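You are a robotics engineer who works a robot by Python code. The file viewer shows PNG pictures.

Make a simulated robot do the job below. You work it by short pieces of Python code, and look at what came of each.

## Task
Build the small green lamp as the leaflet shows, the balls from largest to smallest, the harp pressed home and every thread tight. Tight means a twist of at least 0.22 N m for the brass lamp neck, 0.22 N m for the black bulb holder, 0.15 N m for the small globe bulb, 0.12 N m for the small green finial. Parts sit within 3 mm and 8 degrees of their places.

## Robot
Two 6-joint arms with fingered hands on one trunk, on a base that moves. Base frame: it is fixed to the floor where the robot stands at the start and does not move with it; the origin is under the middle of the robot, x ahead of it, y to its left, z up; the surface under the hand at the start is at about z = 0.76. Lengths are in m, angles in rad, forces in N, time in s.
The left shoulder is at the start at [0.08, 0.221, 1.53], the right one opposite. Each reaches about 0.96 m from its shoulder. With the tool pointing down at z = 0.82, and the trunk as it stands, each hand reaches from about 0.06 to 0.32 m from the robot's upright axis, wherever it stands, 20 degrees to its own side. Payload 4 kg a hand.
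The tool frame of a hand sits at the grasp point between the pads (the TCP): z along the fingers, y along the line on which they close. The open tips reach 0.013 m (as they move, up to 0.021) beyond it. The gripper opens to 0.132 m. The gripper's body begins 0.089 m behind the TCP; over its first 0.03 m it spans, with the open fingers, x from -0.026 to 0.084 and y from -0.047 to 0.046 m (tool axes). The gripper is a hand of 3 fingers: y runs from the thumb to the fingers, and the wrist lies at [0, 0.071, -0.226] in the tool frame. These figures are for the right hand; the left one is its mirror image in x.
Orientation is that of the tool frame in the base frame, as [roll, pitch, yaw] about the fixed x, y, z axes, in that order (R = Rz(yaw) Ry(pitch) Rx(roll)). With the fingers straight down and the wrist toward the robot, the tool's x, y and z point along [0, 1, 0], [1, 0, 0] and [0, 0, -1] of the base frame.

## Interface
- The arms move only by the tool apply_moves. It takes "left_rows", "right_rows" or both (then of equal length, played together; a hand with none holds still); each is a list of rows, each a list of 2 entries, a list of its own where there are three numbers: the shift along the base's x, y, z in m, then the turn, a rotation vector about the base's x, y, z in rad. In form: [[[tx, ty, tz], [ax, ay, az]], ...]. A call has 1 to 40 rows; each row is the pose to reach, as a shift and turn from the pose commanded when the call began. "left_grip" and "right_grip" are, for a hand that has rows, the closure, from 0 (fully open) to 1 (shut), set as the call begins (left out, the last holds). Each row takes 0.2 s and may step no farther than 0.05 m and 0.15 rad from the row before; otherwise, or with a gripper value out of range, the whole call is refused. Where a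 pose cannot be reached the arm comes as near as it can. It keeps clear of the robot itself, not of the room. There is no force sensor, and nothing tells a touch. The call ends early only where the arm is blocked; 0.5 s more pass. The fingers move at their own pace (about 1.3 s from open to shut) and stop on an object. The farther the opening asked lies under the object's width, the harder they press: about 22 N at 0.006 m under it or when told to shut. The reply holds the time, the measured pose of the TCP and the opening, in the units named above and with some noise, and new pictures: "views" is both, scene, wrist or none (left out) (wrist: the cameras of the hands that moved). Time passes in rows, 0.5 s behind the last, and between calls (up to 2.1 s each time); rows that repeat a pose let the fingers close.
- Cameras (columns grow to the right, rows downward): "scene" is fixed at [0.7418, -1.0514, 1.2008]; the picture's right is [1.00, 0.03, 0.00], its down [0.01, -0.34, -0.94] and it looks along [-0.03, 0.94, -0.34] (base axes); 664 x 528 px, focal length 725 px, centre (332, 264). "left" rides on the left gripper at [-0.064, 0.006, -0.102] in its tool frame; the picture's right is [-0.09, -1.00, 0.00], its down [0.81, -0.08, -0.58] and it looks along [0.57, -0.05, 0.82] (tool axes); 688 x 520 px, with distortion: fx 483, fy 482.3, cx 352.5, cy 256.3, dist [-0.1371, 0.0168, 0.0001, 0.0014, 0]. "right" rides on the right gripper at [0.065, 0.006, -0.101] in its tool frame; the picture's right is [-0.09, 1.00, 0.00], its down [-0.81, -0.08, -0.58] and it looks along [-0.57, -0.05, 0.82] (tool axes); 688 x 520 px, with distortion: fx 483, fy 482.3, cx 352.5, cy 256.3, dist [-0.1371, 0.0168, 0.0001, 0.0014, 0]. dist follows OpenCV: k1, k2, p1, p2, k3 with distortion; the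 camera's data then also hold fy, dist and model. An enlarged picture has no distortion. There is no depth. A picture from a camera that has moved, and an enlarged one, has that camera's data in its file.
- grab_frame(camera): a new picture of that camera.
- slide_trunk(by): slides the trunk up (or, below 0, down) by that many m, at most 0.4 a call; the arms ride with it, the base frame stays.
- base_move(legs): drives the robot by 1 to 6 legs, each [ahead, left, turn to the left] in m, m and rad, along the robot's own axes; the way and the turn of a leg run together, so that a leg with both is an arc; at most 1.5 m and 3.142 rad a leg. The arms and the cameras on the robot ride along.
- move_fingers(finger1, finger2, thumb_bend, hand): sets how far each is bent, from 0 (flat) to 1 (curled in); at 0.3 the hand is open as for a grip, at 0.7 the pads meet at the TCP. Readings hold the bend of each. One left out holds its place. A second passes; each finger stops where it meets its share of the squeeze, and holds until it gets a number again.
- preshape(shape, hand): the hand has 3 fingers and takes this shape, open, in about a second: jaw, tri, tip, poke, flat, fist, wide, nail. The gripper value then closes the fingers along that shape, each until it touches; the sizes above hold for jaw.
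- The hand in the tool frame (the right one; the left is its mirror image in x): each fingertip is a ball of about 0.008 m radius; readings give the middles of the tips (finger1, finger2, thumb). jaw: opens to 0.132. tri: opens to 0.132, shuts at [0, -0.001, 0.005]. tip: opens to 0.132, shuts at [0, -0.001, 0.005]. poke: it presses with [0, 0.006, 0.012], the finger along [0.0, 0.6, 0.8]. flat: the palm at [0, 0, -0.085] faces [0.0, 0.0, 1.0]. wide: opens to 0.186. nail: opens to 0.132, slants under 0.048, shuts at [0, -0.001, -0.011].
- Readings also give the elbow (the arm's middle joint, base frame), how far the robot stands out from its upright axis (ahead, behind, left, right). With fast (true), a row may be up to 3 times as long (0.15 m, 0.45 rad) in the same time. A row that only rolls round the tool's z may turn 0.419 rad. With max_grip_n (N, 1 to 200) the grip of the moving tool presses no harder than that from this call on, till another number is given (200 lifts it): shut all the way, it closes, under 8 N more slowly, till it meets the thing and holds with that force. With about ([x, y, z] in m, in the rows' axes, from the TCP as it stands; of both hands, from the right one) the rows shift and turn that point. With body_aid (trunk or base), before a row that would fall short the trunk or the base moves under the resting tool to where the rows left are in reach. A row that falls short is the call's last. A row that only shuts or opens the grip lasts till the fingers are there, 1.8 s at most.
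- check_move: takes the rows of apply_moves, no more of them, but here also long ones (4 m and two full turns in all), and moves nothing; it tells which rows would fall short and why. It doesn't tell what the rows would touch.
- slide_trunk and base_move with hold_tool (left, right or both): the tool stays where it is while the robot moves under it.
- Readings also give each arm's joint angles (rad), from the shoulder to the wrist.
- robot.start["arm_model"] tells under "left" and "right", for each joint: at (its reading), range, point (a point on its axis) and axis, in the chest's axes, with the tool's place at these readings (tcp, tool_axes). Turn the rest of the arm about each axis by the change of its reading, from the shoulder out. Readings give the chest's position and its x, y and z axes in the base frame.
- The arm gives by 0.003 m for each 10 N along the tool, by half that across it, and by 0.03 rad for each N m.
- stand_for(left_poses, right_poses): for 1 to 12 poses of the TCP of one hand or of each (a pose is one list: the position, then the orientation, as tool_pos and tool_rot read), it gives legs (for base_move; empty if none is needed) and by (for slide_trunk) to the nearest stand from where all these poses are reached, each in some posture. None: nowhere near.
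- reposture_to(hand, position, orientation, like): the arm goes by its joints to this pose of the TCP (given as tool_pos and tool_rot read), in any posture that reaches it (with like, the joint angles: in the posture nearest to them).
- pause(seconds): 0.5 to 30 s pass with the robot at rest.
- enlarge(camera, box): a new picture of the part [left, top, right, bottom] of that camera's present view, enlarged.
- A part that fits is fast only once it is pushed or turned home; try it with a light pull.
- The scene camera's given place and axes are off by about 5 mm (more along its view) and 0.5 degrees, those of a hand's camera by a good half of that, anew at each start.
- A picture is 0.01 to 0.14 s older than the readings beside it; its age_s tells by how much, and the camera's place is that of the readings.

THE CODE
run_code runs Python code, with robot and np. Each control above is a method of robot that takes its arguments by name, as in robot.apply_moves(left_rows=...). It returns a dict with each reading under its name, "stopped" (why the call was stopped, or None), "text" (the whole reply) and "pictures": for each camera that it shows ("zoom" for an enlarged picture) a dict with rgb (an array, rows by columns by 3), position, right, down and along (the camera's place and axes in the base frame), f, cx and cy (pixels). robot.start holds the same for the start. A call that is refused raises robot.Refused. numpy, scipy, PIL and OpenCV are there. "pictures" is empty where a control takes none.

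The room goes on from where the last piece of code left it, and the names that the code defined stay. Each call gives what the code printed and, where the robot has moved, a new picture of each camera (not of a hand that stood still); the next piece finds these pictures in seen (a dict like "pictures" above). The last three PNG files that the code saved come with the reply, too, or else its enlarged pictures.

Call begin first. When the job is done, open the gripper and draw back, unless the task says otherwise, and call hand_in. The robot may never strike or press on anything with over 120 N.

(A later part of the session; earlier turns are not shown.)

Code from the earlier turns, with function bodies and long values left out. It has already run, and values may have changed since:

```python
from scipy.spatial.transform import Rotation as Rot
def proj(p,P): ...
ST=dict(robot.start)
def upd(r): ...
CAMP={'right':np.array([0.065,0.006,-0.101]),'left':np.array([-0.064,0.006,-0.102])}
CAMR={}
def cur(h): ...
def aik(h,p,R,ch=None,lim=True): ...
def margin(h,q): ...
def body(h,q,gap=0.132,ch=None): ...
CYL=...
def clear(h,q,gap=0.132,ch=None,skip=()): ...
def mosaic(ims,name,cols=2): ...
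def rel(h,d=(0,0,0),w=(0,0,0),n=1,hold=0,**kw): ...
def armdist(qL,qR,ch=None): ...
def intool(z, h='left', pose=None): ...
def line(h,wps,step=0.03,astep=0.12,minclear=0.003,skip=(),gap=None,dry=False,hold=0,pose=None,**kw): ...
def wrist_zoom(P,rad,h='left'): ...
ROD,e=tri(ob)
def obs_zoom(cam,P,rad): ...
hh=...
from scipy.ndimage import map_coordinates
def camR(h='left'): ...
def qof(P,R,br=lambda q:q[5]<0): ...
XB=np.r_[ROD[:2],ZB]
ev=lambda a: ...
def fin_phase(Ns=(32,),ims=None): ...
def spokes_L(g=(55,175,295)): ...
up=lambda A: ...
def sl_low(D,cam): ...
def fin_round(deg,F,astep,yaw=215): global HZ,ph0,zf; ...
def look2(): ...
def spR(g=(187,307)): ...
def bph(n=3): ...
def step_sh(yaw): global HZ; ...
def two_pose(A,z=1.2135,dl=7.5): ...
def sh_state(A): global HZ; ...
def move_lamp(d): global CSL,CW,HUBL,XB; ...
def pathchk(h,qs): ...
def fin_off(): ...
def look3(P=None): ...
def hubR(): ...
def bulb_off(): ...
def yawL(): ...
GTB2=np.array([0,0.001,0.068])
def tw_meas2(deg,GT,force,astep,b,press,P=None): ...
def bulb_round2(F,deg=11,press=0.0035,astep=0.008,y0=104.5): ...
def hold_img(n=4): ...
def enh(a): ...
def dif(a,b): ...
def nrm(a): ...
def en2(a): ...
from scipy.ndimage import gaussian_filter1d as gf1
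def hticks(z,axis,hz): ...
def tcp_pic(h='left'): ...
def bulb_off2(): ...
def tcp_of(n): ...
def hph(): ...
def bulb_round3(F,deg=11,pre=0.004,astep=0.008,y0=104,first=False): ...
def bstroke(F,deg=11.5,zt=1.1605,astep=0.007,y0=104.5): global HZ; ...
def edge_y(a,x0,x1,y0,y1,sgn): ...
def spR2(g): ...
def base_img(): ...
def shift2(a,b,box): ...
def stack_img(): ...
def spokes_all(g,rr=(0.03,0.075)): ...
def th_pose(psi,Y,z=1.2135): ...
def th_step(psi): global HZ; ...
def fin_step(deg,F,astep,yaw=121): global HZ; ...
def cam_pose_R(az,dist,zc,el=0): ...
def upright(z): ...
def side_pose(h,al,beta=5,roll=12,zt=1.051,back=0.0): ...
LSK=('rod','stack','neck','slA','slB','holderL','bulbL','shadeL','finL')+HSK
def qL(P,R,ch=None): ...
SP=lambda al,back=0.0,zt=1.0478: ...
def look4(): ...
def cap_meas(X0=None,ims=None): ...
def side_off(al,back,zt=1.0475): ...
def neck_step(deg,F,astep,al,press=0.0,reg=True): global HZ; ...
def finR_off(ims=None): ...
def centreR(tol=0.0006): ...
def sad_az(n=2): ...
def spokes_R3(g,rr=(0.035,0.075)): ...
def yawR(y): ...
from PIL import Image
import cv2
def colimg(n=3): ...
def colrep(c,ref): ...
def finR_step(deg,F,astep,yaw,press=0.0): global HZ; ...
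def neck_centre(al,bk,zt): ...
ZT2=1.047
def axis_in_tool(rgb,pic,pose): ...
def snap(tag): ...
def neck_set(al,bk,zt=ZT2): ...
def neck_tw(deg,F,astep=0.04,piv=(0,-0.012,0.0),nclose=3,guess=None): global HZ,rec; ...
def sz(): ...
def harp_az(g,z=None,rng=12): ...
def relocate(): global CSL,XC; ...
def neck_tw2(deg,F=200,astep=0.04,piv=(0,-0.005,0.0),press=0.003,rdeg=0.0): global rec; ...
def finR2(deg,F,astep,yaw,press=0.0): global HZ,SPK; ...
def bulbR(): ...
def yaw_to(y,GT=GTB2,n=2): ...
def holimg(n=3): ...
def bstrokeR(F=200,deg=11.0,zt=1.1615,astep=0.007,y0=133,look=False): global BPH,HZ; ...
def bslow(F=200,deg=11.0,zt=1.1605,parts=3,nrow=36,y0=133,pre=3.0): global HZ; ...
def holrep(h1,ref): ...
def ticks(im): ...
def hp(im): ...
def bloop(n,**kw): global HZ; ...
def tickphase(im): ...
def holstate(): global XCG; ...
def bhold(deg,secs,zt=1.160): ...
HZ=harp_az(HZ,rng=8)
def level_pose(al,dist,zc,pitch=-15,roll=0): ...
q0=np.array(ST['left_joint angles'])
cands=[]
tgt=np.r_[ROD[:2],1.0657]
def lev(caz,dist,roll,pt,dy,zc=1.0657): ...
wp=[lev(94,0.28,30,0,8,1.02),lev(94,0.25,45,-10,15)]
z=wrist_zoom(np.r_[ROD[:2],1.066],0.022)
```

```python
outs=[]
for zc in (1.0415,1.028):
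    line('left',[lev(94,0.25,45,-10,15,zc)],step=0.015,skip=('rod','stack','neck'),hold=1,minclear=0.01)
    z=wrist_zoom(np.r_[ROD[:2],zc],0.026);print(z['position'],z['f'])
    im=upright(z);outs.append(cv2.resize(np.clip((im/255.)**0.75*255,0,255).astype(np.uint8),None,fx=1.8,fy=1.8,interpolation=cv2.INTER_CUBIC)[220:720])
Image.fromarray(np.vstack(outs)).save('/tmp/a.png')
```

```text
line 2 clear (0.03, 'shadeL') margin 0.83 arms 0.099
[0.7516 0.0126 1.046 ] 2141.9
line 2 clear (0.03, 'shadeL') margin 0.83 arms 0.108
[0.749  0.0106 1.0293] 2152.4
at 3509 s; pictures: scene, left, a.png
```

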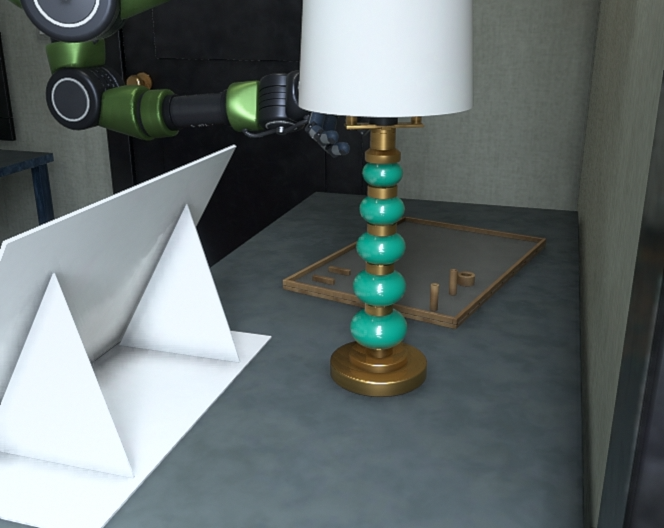

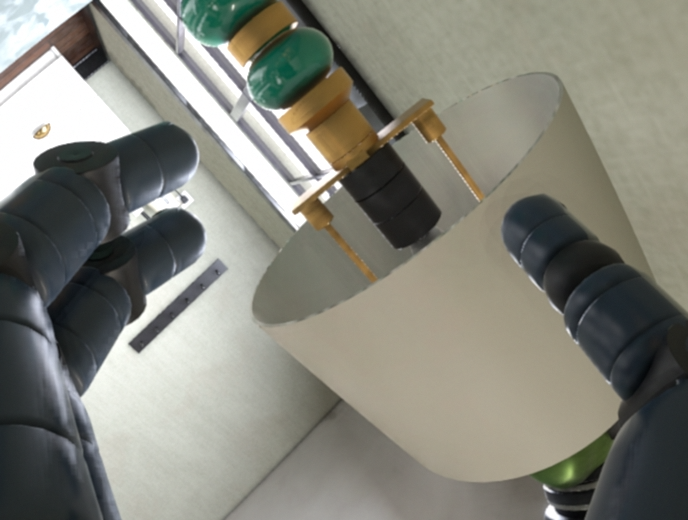

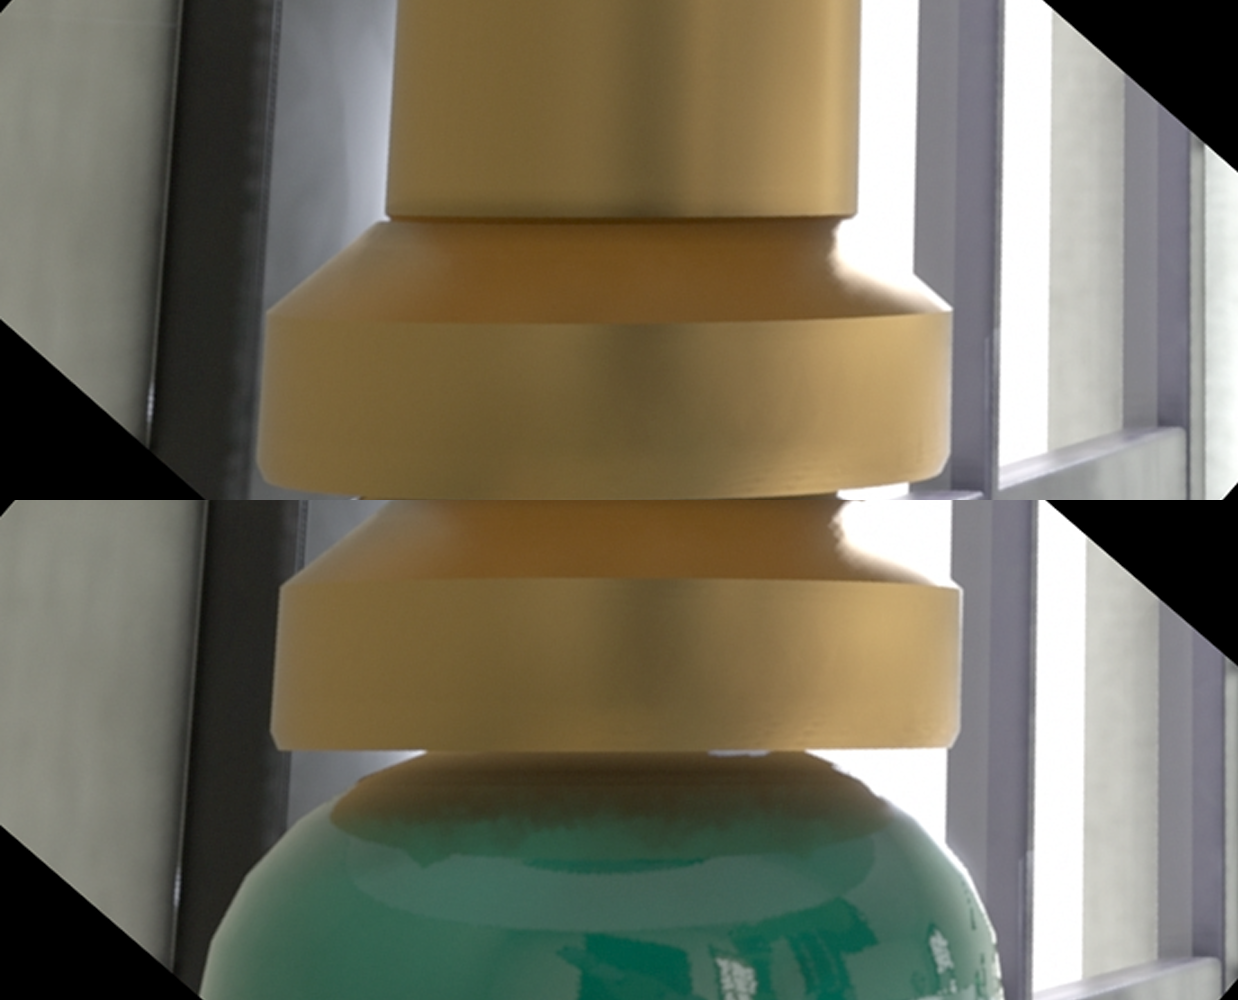

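```python
line('left',[lev(94,0.28,30,0,8,1.02),SP(91,0.16,1.040)],step=0.02,skip=('rod','stack','neck'),hold=1,minclear=0.01)
e,inl,o,z=bulbR();p,R=tcp_pic('right');d=((p+R@e)-XB)[:2];print(d);move_lamp(np.r_[d,0]);XC=np.r_[ROD[:2],1.028]
line('left',[SP(90,0.075,1.040)],step=0.02,skip=LSK,hold=1)
pic=intool(robot.grab_frame(camera='left')['pictures']['left'],'left',cur('left'));c=proj(pic,np.array([np.r_[ROD[:2],1.09]]))[0];print(c)
im=holimg(2);Image.fromarray(np.clip(im*1.6,0,255).astype(np.uint8)).save('/tmp/a.png');HZ=harp_az(HZ,rng=5)
```

```text
line 7 clear (0.044, 'shadeL') margin 0.45 arms 0.122
[-0.0005 -0.0004]
line 5 clear (0.091, 'board') margin 0.48 arms 0.130
374.3357225819355
   harp az 8.2 (dx 1.13 mm, 0.46)
at 3513 s; pictures: scene, left, a.png
```

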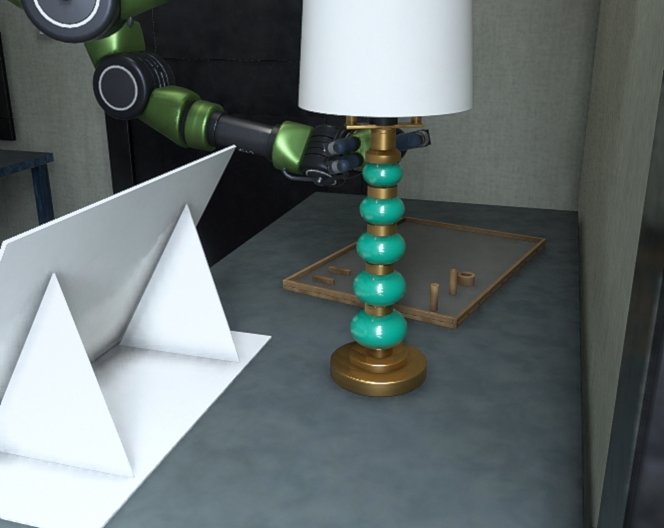

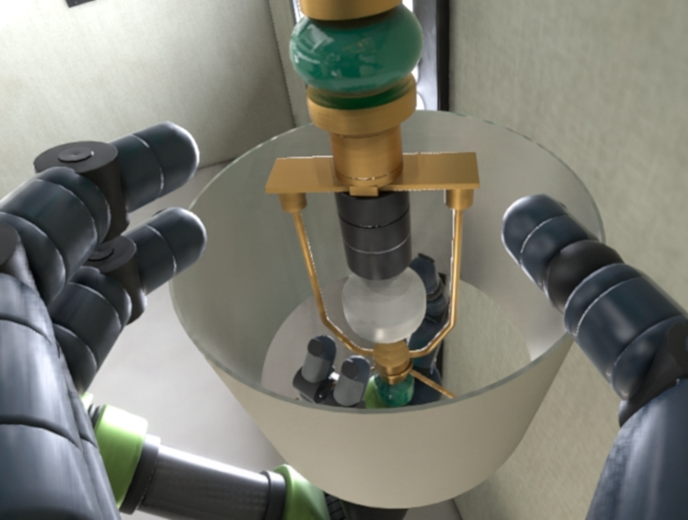

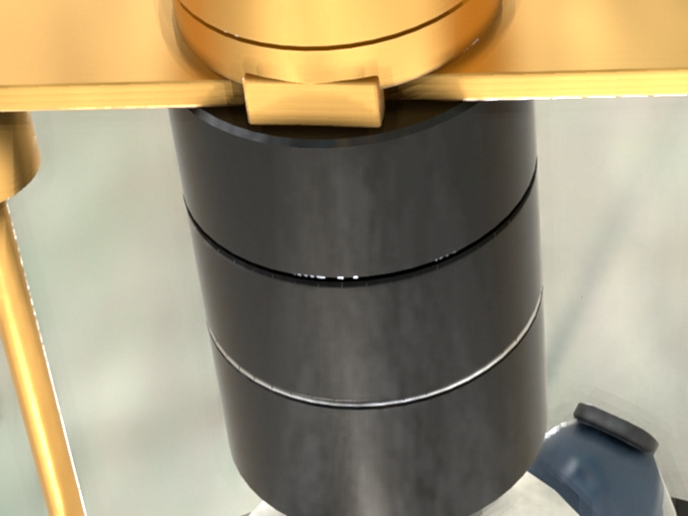

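```python
HBOX=[307,174,447,280];h0=holimg(4)
def btest(deg,y0,zt=1.162,F=200):
    global HZ
    h='right';yaw_to(y0)
    for k in range(3):
        e,inl,o,z=bulbR();p,R=tcp_pic(h);d=R@np.r_[e[0],e[1]-0.0008,0]
        assert np.linalg.norm(d)<0.004 and inl[0]>0.55,(e,inl)
        if np.linalg.norm(d)<0.0008: break
        rel(h,d*0.8,n=1,hold=1)
    a=o[2];s0=holstate();rel(h,[0,0,zt-p[2]],n=3,hold=1);p,R1=cur(h);ab=(R1@GTB2).tolist()
    upd(robot.apply_moves(right_rows=[[[0,0,0],[0,0,0]]]*3,right_grip=1.0,max_grip_n=F));assert ST['right_finger_gap']>0.028
    n=max(2,int(abs(deg)*2));upd(robot.apply_moves(right_rows=[[[0,0,0],[0,0,-np.radians(deg)*i/n]] for i in range(1,n+1)],about=ab));A=camR(h)[0]
    upd(robot.move_fingers(hand=h,finger1=0.52,finger2=0.52,thumb_bend=0.52));upd(robot.pause(seconds=0.5));B,_=camR(h)
    T=-Rot.from_matrix(B@A.T).as_rotvec()[2]/0.03
    p,R=tcp_pic(h);rel(h,[0,0,1.1715-p[2]],n=2);yaw_to(y0)
    e,inl,o,z=bulbR();s1=holstate();hz=harp_az(HZ,rng=9);lo=-9 if deg<0 else -2
    print('T %.2f bulb CW %.1f (world) neck CW %.1f holder vs neck CW %.2f'%(T,(a-o[2]-lo)%11.25+lo,HZ-hz,(s1-s0+3.75)%7.5-3.75));HZ=hz
btest(-6,HZ+113)
```

```text
ticks 6.32 (5.3) rib 0.18 -> holder vs neck 6.14
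  ticks 1.00 (6.7) rib -4.69 -> holder vs neck 5.69
   harp az 13.3 (dx 1.06 mm, 0.46)
T -0.17 bulb CW -5.4 (world) neck CW -5.1 holder vs neck CW -0.45
at 3523 s; pictures: scene, right, 7702_zoom.png, 7703_zoom.png, 7705_zoom.png
```

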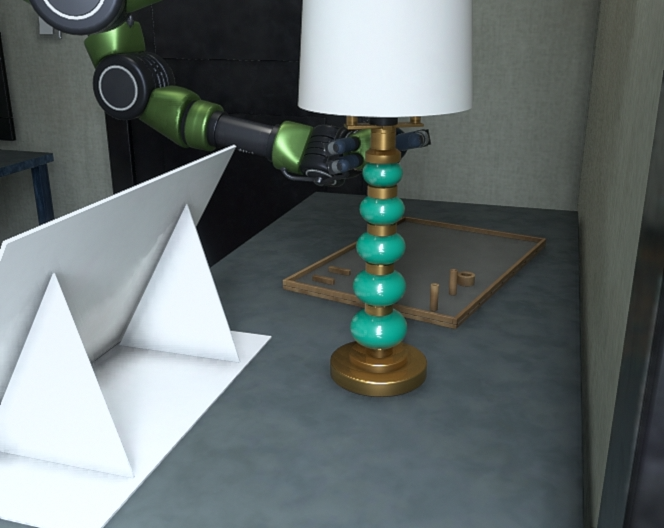

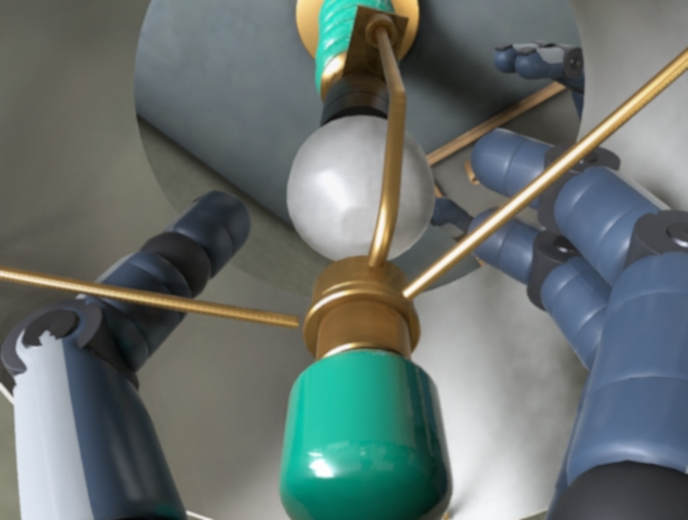

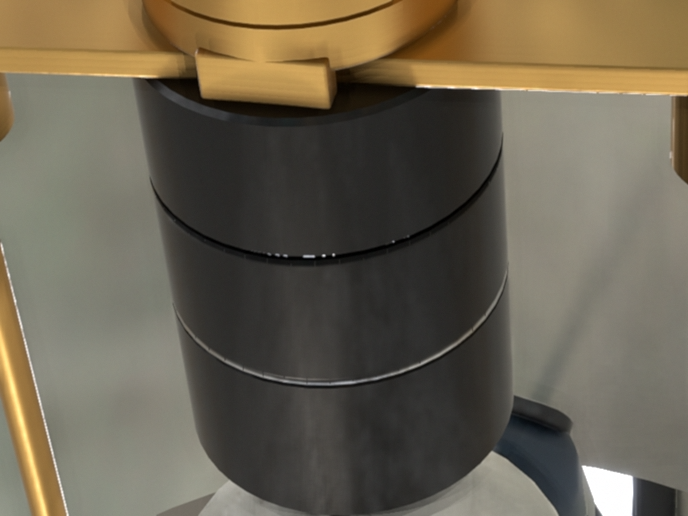

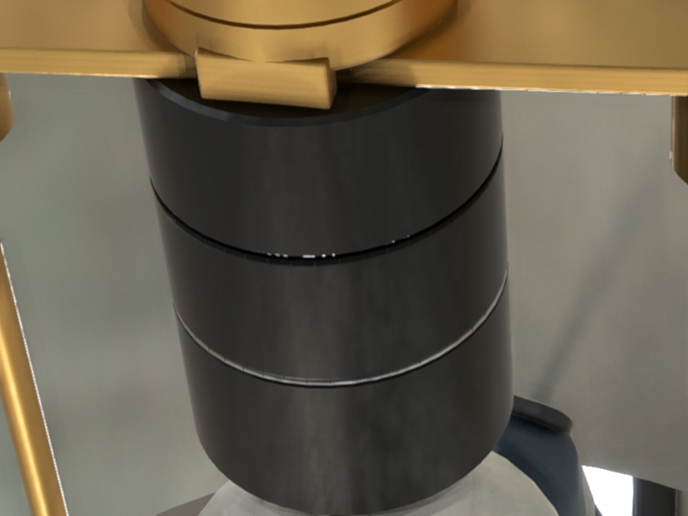

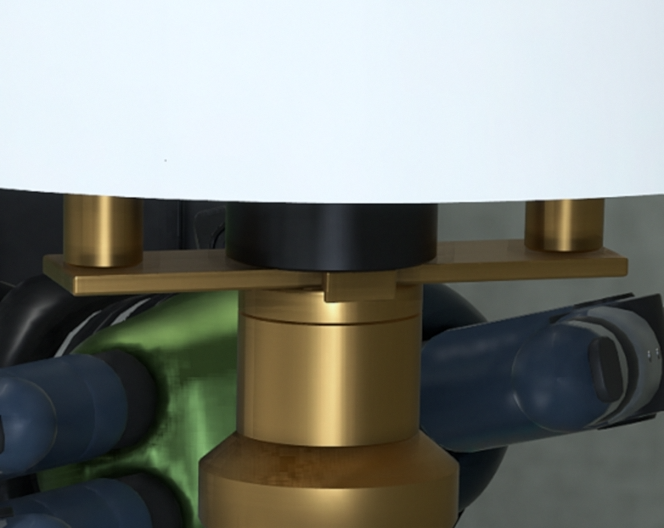

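```python
def block_pose(al,gap,roll=16,beta=12):
    _,R=side_pose('left',al,beta=beta,roll=roll);T_=np.r_[ROD[:2],1.0660]+0.038*ev(HZ)+(0.010+0.008+gap)*ev(HZ+90)
    return T_-R@np.array(ST['left_fingertips'][2]),R
P,R=block_pose(92,0.003);print(P,[(P+R@np.array(t)-np.r_[ROD[:2],0]).round(4) for t in ST['left_fingertips']])
q=qof(P,R);c,r=body('left',q,ST['left_finger_gap']);rad=np.hypot(c[:,0]-ROD[0],c[:,1]-ROD[1]);near=np.abs(rad-0.09)<r+0.005
print('top of hand at rim',(c[near,2]+r[near]).max(),q.round(2),margin('left',q));print(CYL['shadeL'])
line('left',[block_pose(92,0.04),block_pose(92,0.012)],step=0.012,skip=LSK,dry=True)
P0,R0_=SP(94,-0.0058,ZT2);q0=qof(P0,R0_);c,r=body('left',q0,0.054);rad=np.hypot(c[:,0]-ROD[0],c[:,1]-ROD[1]);near=np.abs(rad-0.09)<r+0.005;print('earlier pose top',(c[near,2]+r[near]).max())
```

```text
[ 0.7566 -0.2053  1.0525] [array([-0.0544,  0.0181,  1.03  ]), array([-0.0597,  0.0225,  1.0525]), array([0.0321, 0.0292, 1.066 ])]
top of hand at rim 1.0721099268592782 [-0.12  0.26  0.    1.16  2.44 -0.64  2.23] 0.4183798567966126
[np.float64(0.7720366392344342), np.float64(-0.23506190871693683), 0.097, 1.216]
line 6 clear (0.065, 'board') margin 0.44 arms 0.098
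earlier pose top 1.061981697552938
at 3523 s; pictures: none, as the robot has not moved
```

```python
line('left',[block_pose(92,0.04),block_pose(92,0.006)],step=0.012,skip=LSK,hold=1)
X,inl,g=cap_meas();p,R=cur('left');tt=p+R@np.array(ST['left_fingertips'][2])-np.r_[X[:2],0];print('thumb along %.4f across %.4f z %.4f'%(tt@ev(HZ),tt@ev(HZ+90),tt[2]-X[2]+1.028),inl)
mosaic([obs_zoom('scene',np.r_[ROD[:2],1.066],0.06)['rgb'],wrist_zoom(np.r_[ROD[:2],1.066]+0.03*ev(HZ),0.04)['rgb'][::-1,::-1]],'/tmp/a.png',2)
```

```text
line 6 clear (0.065, 'board') margin 0.43 arms 0.098
thumb along 0.0382 across 0.0193 z 1.0673 [0.67]
at 3525 s; pictures: scene, right, left, a.png
```

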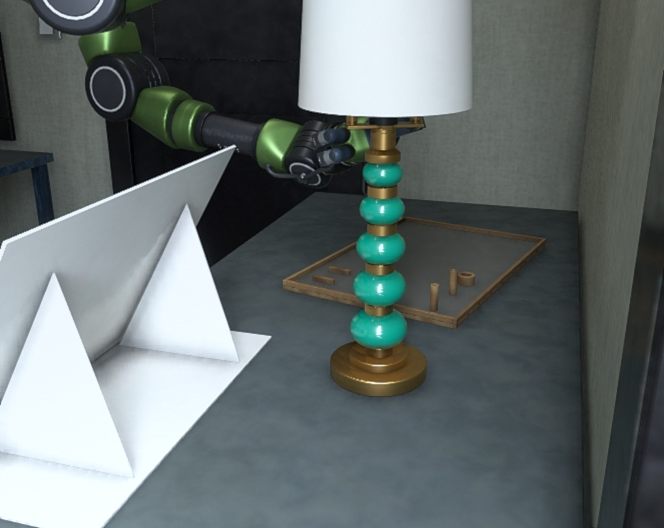

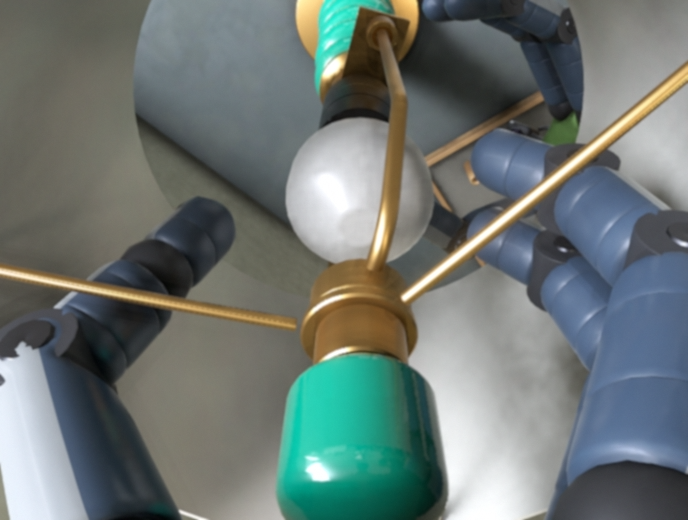

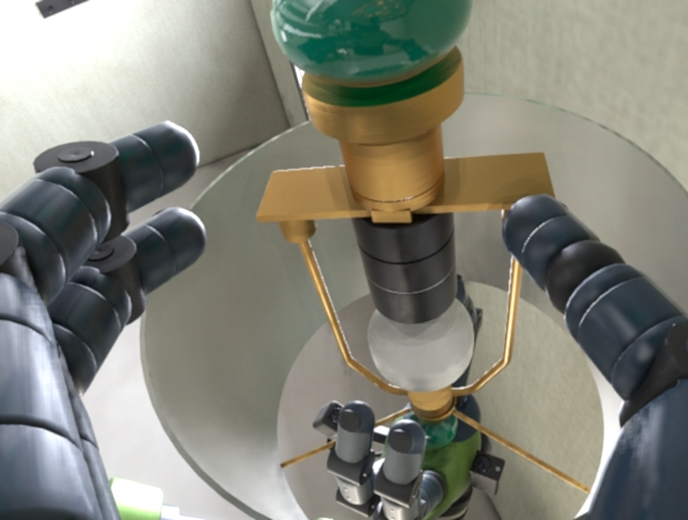

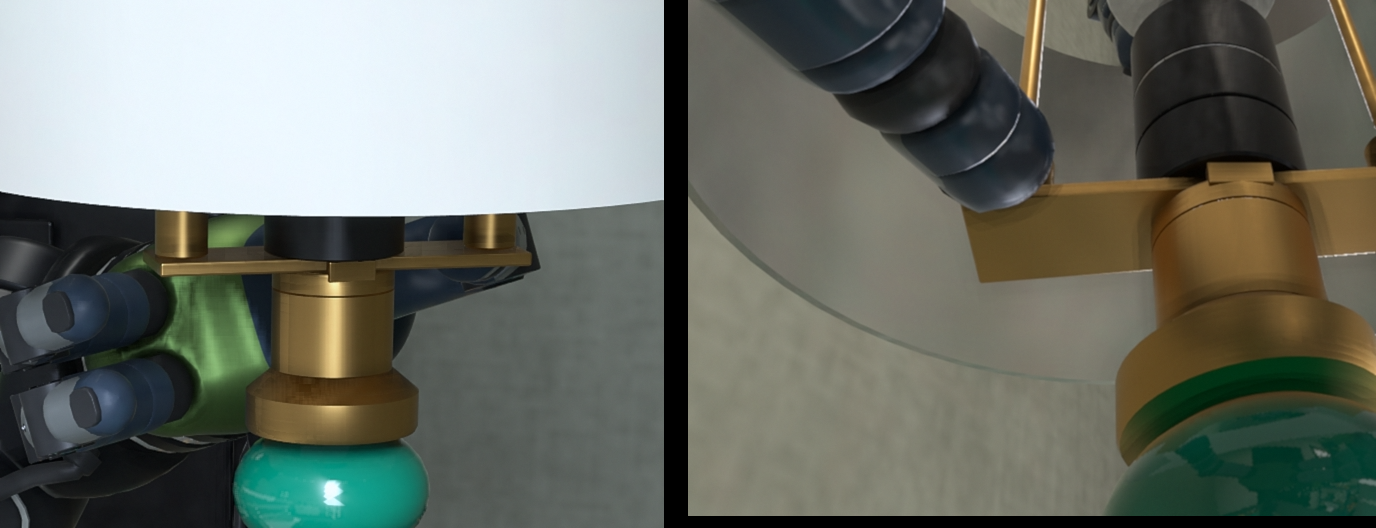

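```python
def btest2(deg,y0,zt=1.163,F=200):
    global HZ,hh
    h='right';yaw_to(y0)
    for k in range(3):
        e,inl,o,z=bulbR();p,R=tcp_pic(h);d=R@np.r_[e[0],e[1]-0.0008,0]
        assert np.linalg.norm(d)<0.004 and inl[0]>0.55,(e,inl)
        if np.linalg.norm(d)<0.0008: break
        rel(h,d*0.8,n=1,hold=1)
    a=o[2];hz0=harp_az(HZ,rng=6);box=[335,200,475,306];g=lambda:np.mean([robot.enlarge(camera='left',box=box)['pictures']['zoom']['rgb'].astype(np.float32) for i in range(3)],0);ha=g()
    rel(h,[0,0,zt-p[2]],n=3,hold=1);p,R1=cur(h);ab=(R1@GTB2).tolist()
    upd(robot.apply_moves(right_rows=[[[0,0,0],[0,0,0]]]*3,right_grip=1.0,max_grip_n=F));assert ST['right_finger_gap']>0.028
    n=max(2,int(abs(deg)*1.5));upd(robot.apply_moves(right_rows=[[[0,0,0],[0,0,-np.radians(deg)*i/n]] for i in range(1,n+1)],about=ab));A=camR(h)[0];zz=obs_zoom('scene',np.r_[ROD[:2],1.068],0.04)
    upd(robot.move_fingers(hand=h,finger1=0.52,finger2=0.52,thumb_bend=0.52));upd(robot.pause(seconds=0.5));B,_=camR(h)
    T=-Rot.from_matrix(B@A.T).as_rotvec()[2]/0.03;print('loaded:');harp_az(HZ,z=zz,rng=9)
    p,R=tcp_pic(h);rel(h,[0,0,1.1715-p[2]],n=2)
    e,inl,o,z=bulbR();hb=g();hz=harp_az(HZ,rng=9);lo=-10 if deg<0 else -1.2
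    print('T %.2f bulb CW %.1f (world) neck CW %.1f'%(T,(a-o[2]-lo)%11.25+lo,hz0-hz));HZ=hz;hh=(ha,hb)
    Image.fromarray(np.clip(np.vstack([ha[20:330],hb[20:330]])*2.2,0,255).astype(np.uint8)).resize((1238,1116),Image.BICUBIC).save('/tmp/a.png')
btest2(-9,HZ+111)
```

```text
harp az 11.7 (dx 0.98 mm, 0.48)
loaded:
   harp az 16.2 (dx 0.98 mm, 0.49)
   harp az 14.0 (dx 0.98 mm, 0.47)
T -0.31 bulb CW -4.5 (world) neck CW -2.3
at 3535 s; pictures: scene, right, a.png
```

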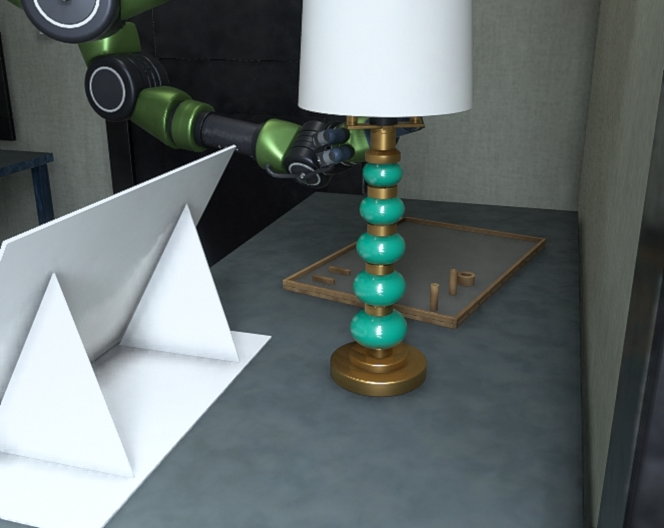

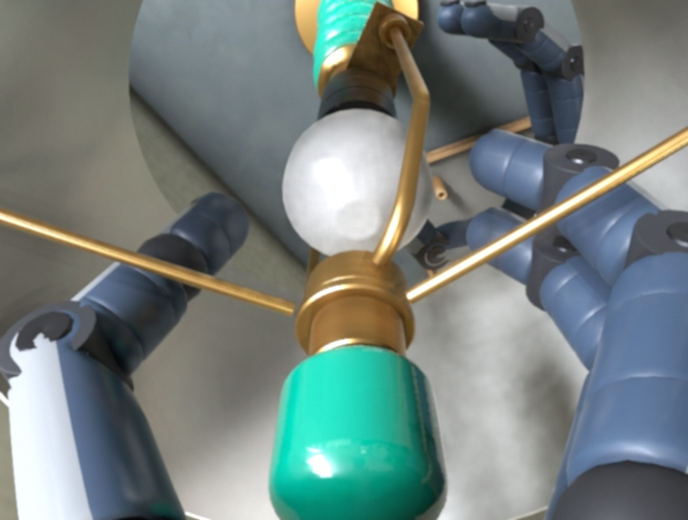

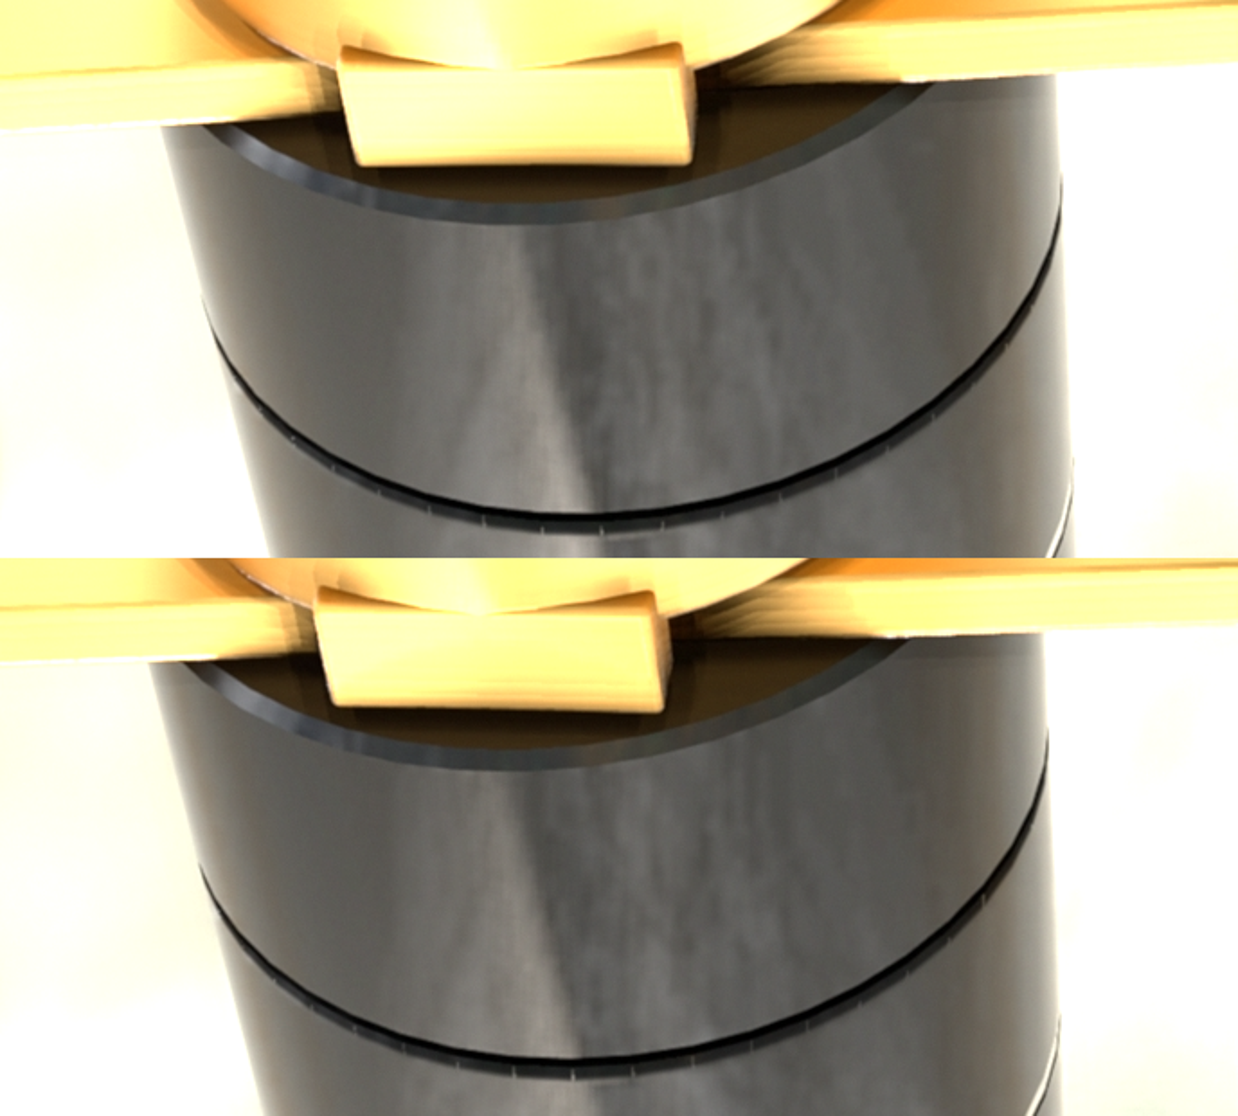

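```python
btest2(-10,HZ+110.5)
btest2(-10,HZ+110.5)
```

```text
harp az 13.8 (dx 0.98 mm, 0.46)
loaded:
   harp az 17.9 (dx 0.98 mm, 0.46)
   harp az 14.2 (dx 0.98 mm, 0.46)
T -0.41 bulb CW -1.9 (world) neck CW -0.4
   harp az 14.0 (dx 0.98 mm, 0.46)
loaded:
   harp az 18.1 (dx 0.98 mm, 0.40)
   harp az 14.5 (dx 0.98 mm, 0.46)
T -0.31 bulb CW -2.3 (world) neck CW -0.5
at 3554 s; pictures: scene, a.png
```

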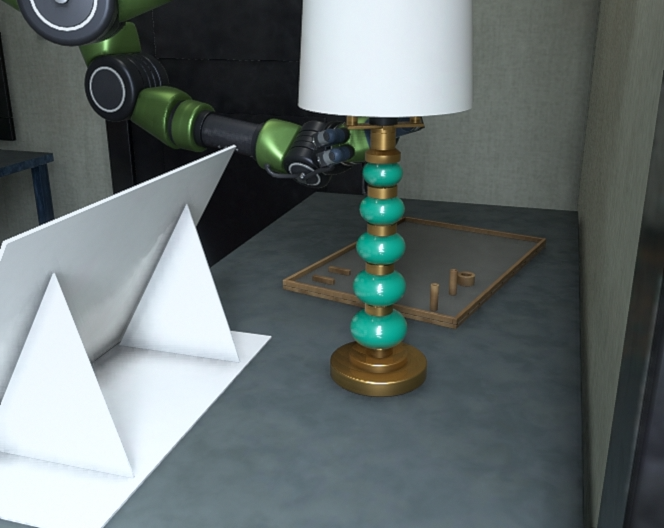

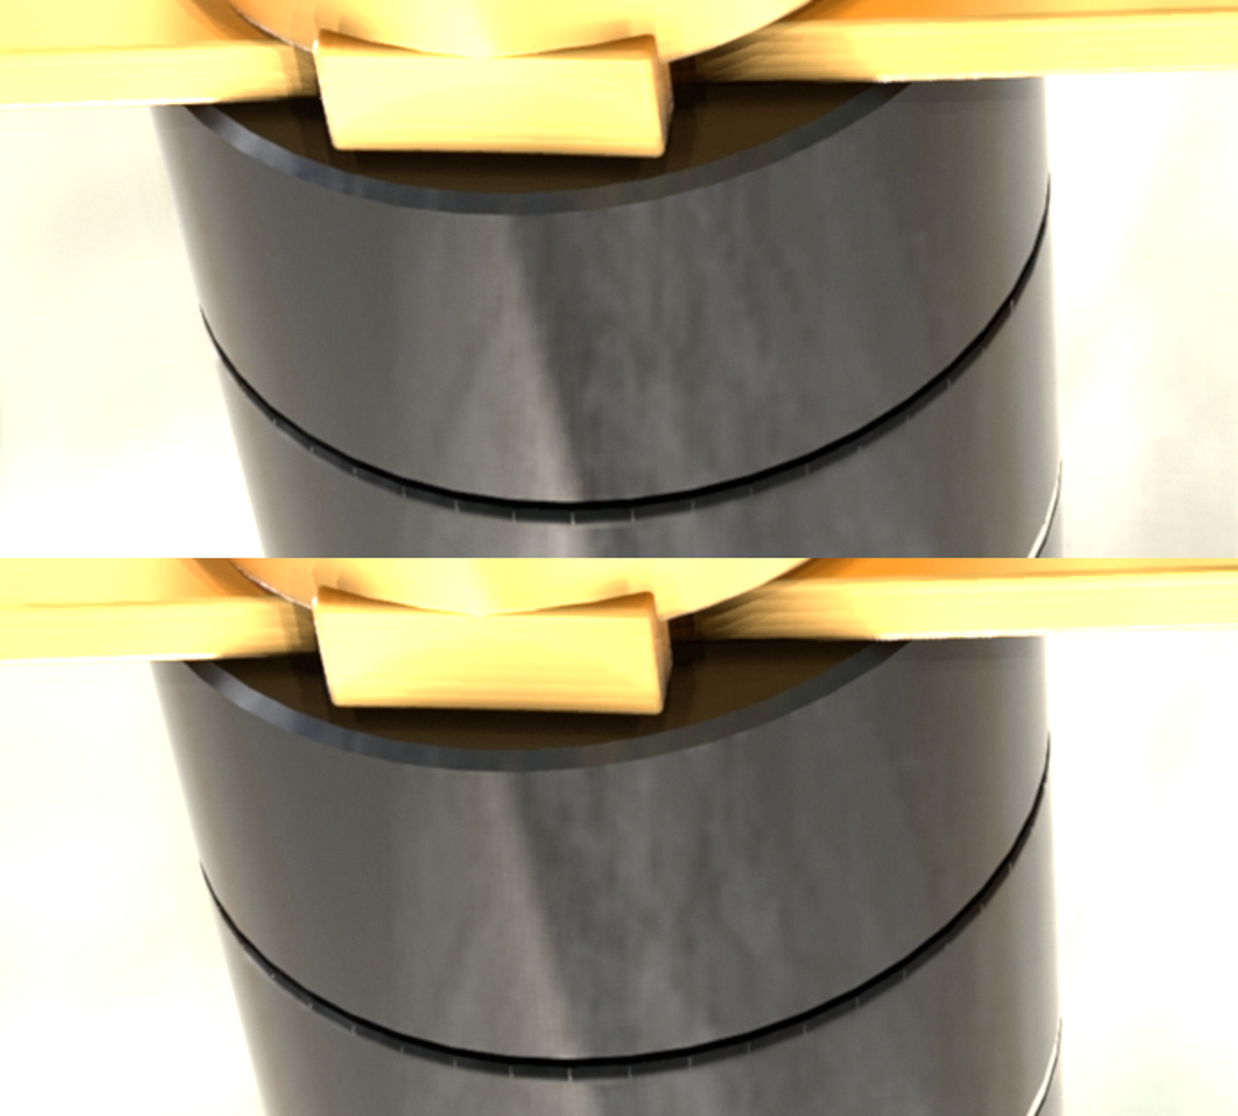

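```python
def ticks2(im):
    a=cv2.GaussianBlur(im.mean(2),(0,0),0.7);xs=np.arange(240,430);y0_=255;sub=cv2.GaussianBlur(a,(0,0),2.0)[y0_:340][:,xs];yc=y0_+sub.argmin(0);c=np.polyfit(xs,yc,2)
    for it in range(3):
        ok=np.abs(np.polyval(c,xs)-yc)<2.5;c=np.polyfit(xs[ok],yc[ok],2)
    t=np.arange(5,10,1.0);S=map_coordinates(a,[np.polyval(c,xs)[None]+t[:,None],np.tile(xs,(len(t),1))],order=1);v=(S-gf1(S,4,axis=1)).mean(0)
    return xs,v
def holder_turn(ha,hb):
    sh=shift2(ha,hb,(100,150,160,330))[0]*0.5+shift2(ha,hb,(560,100,620,300))[0]*0.5;o=[]
    for im,s in((ha,0),(hb,sh)):
        xs,v=ticks2(im);ang=np.degrees(np.arcsin((xs-340-s)/252.));ps=np.arange(0,7.5,0.02);sc=[np.interp(p_+7.5*np.arange(-4,4),ang,v,left=0,right=0).sum() for p_ in ps];o.append(ps[np.argmax(sc)])
    print('   holder CW (world) %.1f mod 7.5, shift %.1f'%((o[1]-o[0])%7.5,sh))
holder_turn(*hh)
for i in range(4):
    btest2(11,HZ+121,zt=1.161);holder_turn(*hh)
```

```text
holder CW (world) 7.2 mod 7.5, shift -0.0
   harp az 14.1 (dx 0.98 mm, 0.46)
loaded:
   harp az 8.4 (dx 0.98 mm, 0.46)
   harp az 8.7 (dx 0.98 mm, 0.46)
T 0.33 bulb CW 7.5 (world) neck CW 5.4
   holder CW (world) 5.4 mod 7.5, shift 6.0
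   harp az 8.7 (dx 0.98 mm, 0.47)
loaded:
   harp az 8.1 (dx 1.06 mm, 0.42)
   harp az 8.4 (dx 0.98 mm, 0.45)
T 0.36 bulb CW 4.4 (world) neck CW 0.3
   holder CW (world) 0.4 mod 7.5, shift 0.3
   harp az 8.6 (dx 0.98 mm, 0.47)
loaded:
   harp az 8.1 (dx 1.06 mm, 0.43)
   harp az 8.3 (dx 0.98 mm, 0.45)
T 0.52 bulb CW 0.7 (world) neck CW 0.3
   holder CW (world) 0.4 mod 7.5, shift 1.4
   harp az 8.6 (dx 0.98 mm, 0.46)
loaded:
   harp az 8.1 (dx 1.06 mm, 0.42)
   harp az 8.3 (dx 0.98 mm, 0.46)
T 0.45 bulb CW 0.7 (world) neck CW 0.3
   holder CW (world) 0.1 mod 7.5, shift -1.6
at 3593 s; pictures: scene, right, a.png
```

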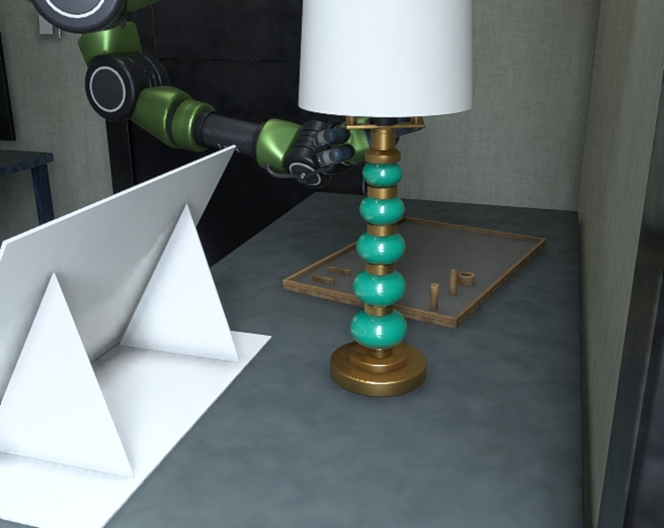

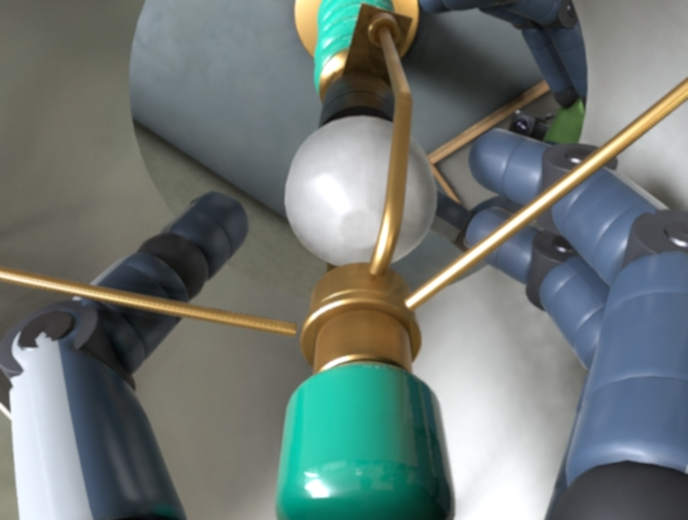

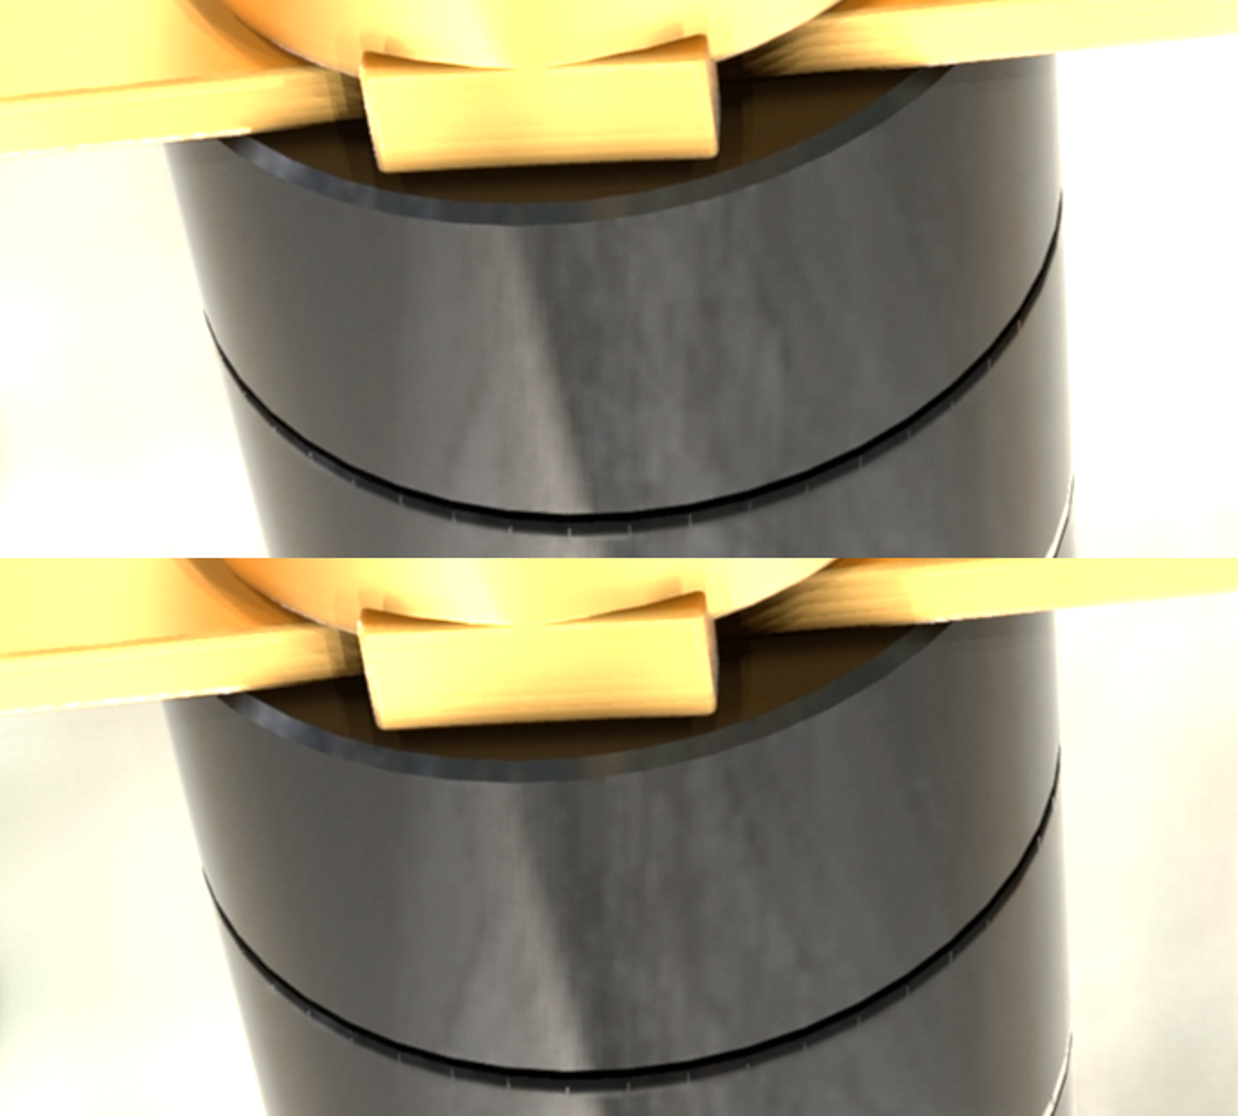

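```python
line('left',[block_pose(92,0.03),SP(86,0.04,1.044)],step=0.012,skip=LSK,hold=1)
def centreB(z=None,tol=0.0008):
    for k in range(3):
        e,inl,o,zz=bulbR();p,R=tcp_pic('right');d=R@np.r_[e[0],e[1]-0.0008,0]
        assert np.linalg.norm(d)<0.005 and inl[0]>0.55,(e,inl)
        dz=0 if z is None else z-p[2]
        if np.linalg.norm(d)<tol and abs(dz)<0.002: break
        rel('right',d*0.8+[0,0,dz],n=1,hold=1)
    print('bulb in tool',(e*1000).round(1));return o[2]
yaw_to(HZ+116);centreB(1.176)
for i in range(3):
    r=upd(robot.slide_trunk(by=-0.029,hold_tool='both'));print(r['stopped'],ST['chest position'],ST['right_joint angles'],ST['left_joint angles']);centreB(1.176)
HZ=harp_az(HZ,rng=6)
```

```text
line 4 clear (0.077, 'board') margin 0.46 arms 0.094
bulb in tool [ 0.   0.4 77.7]
None [0.1186, 0.0026, 1.399] [-0.382, 0.915, 0.0, 1.403, -0.635, -1.861, -2.402] [-0.04, 0.319, 0.0, 1.152, 2.133, -0.703, 2.585]
bulb in tool [-0.1  0.3 78.5]
None [0.1177, 0.0022, 1.3724] [-0.38, 0.965, 0.0, 1.398, -0.642, -1.897, -2.429] [-0.04, 0.302, 0.0, 1.26, 2.033, -0.658, 2.714]
bulb in tool [-0.2  0.7 78.9]
None [0.1184, 0.002, 1.3418] [-0.382, 1.018, 0.0, 1.386, -0.651, -1.929, -2.456] [-0.04, 0.295, 0.0, 1.354, 1.927, -0.623, 2.847]
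bulb in tool [ 0.   0.4 77.9]
   harp az 8.1 (dx 1.13 mm, 0.46)
at 3600 s; pictures: scene, right, left, 7983_zoom.png, 7988_zoom.png, 7991_zoom.png
```

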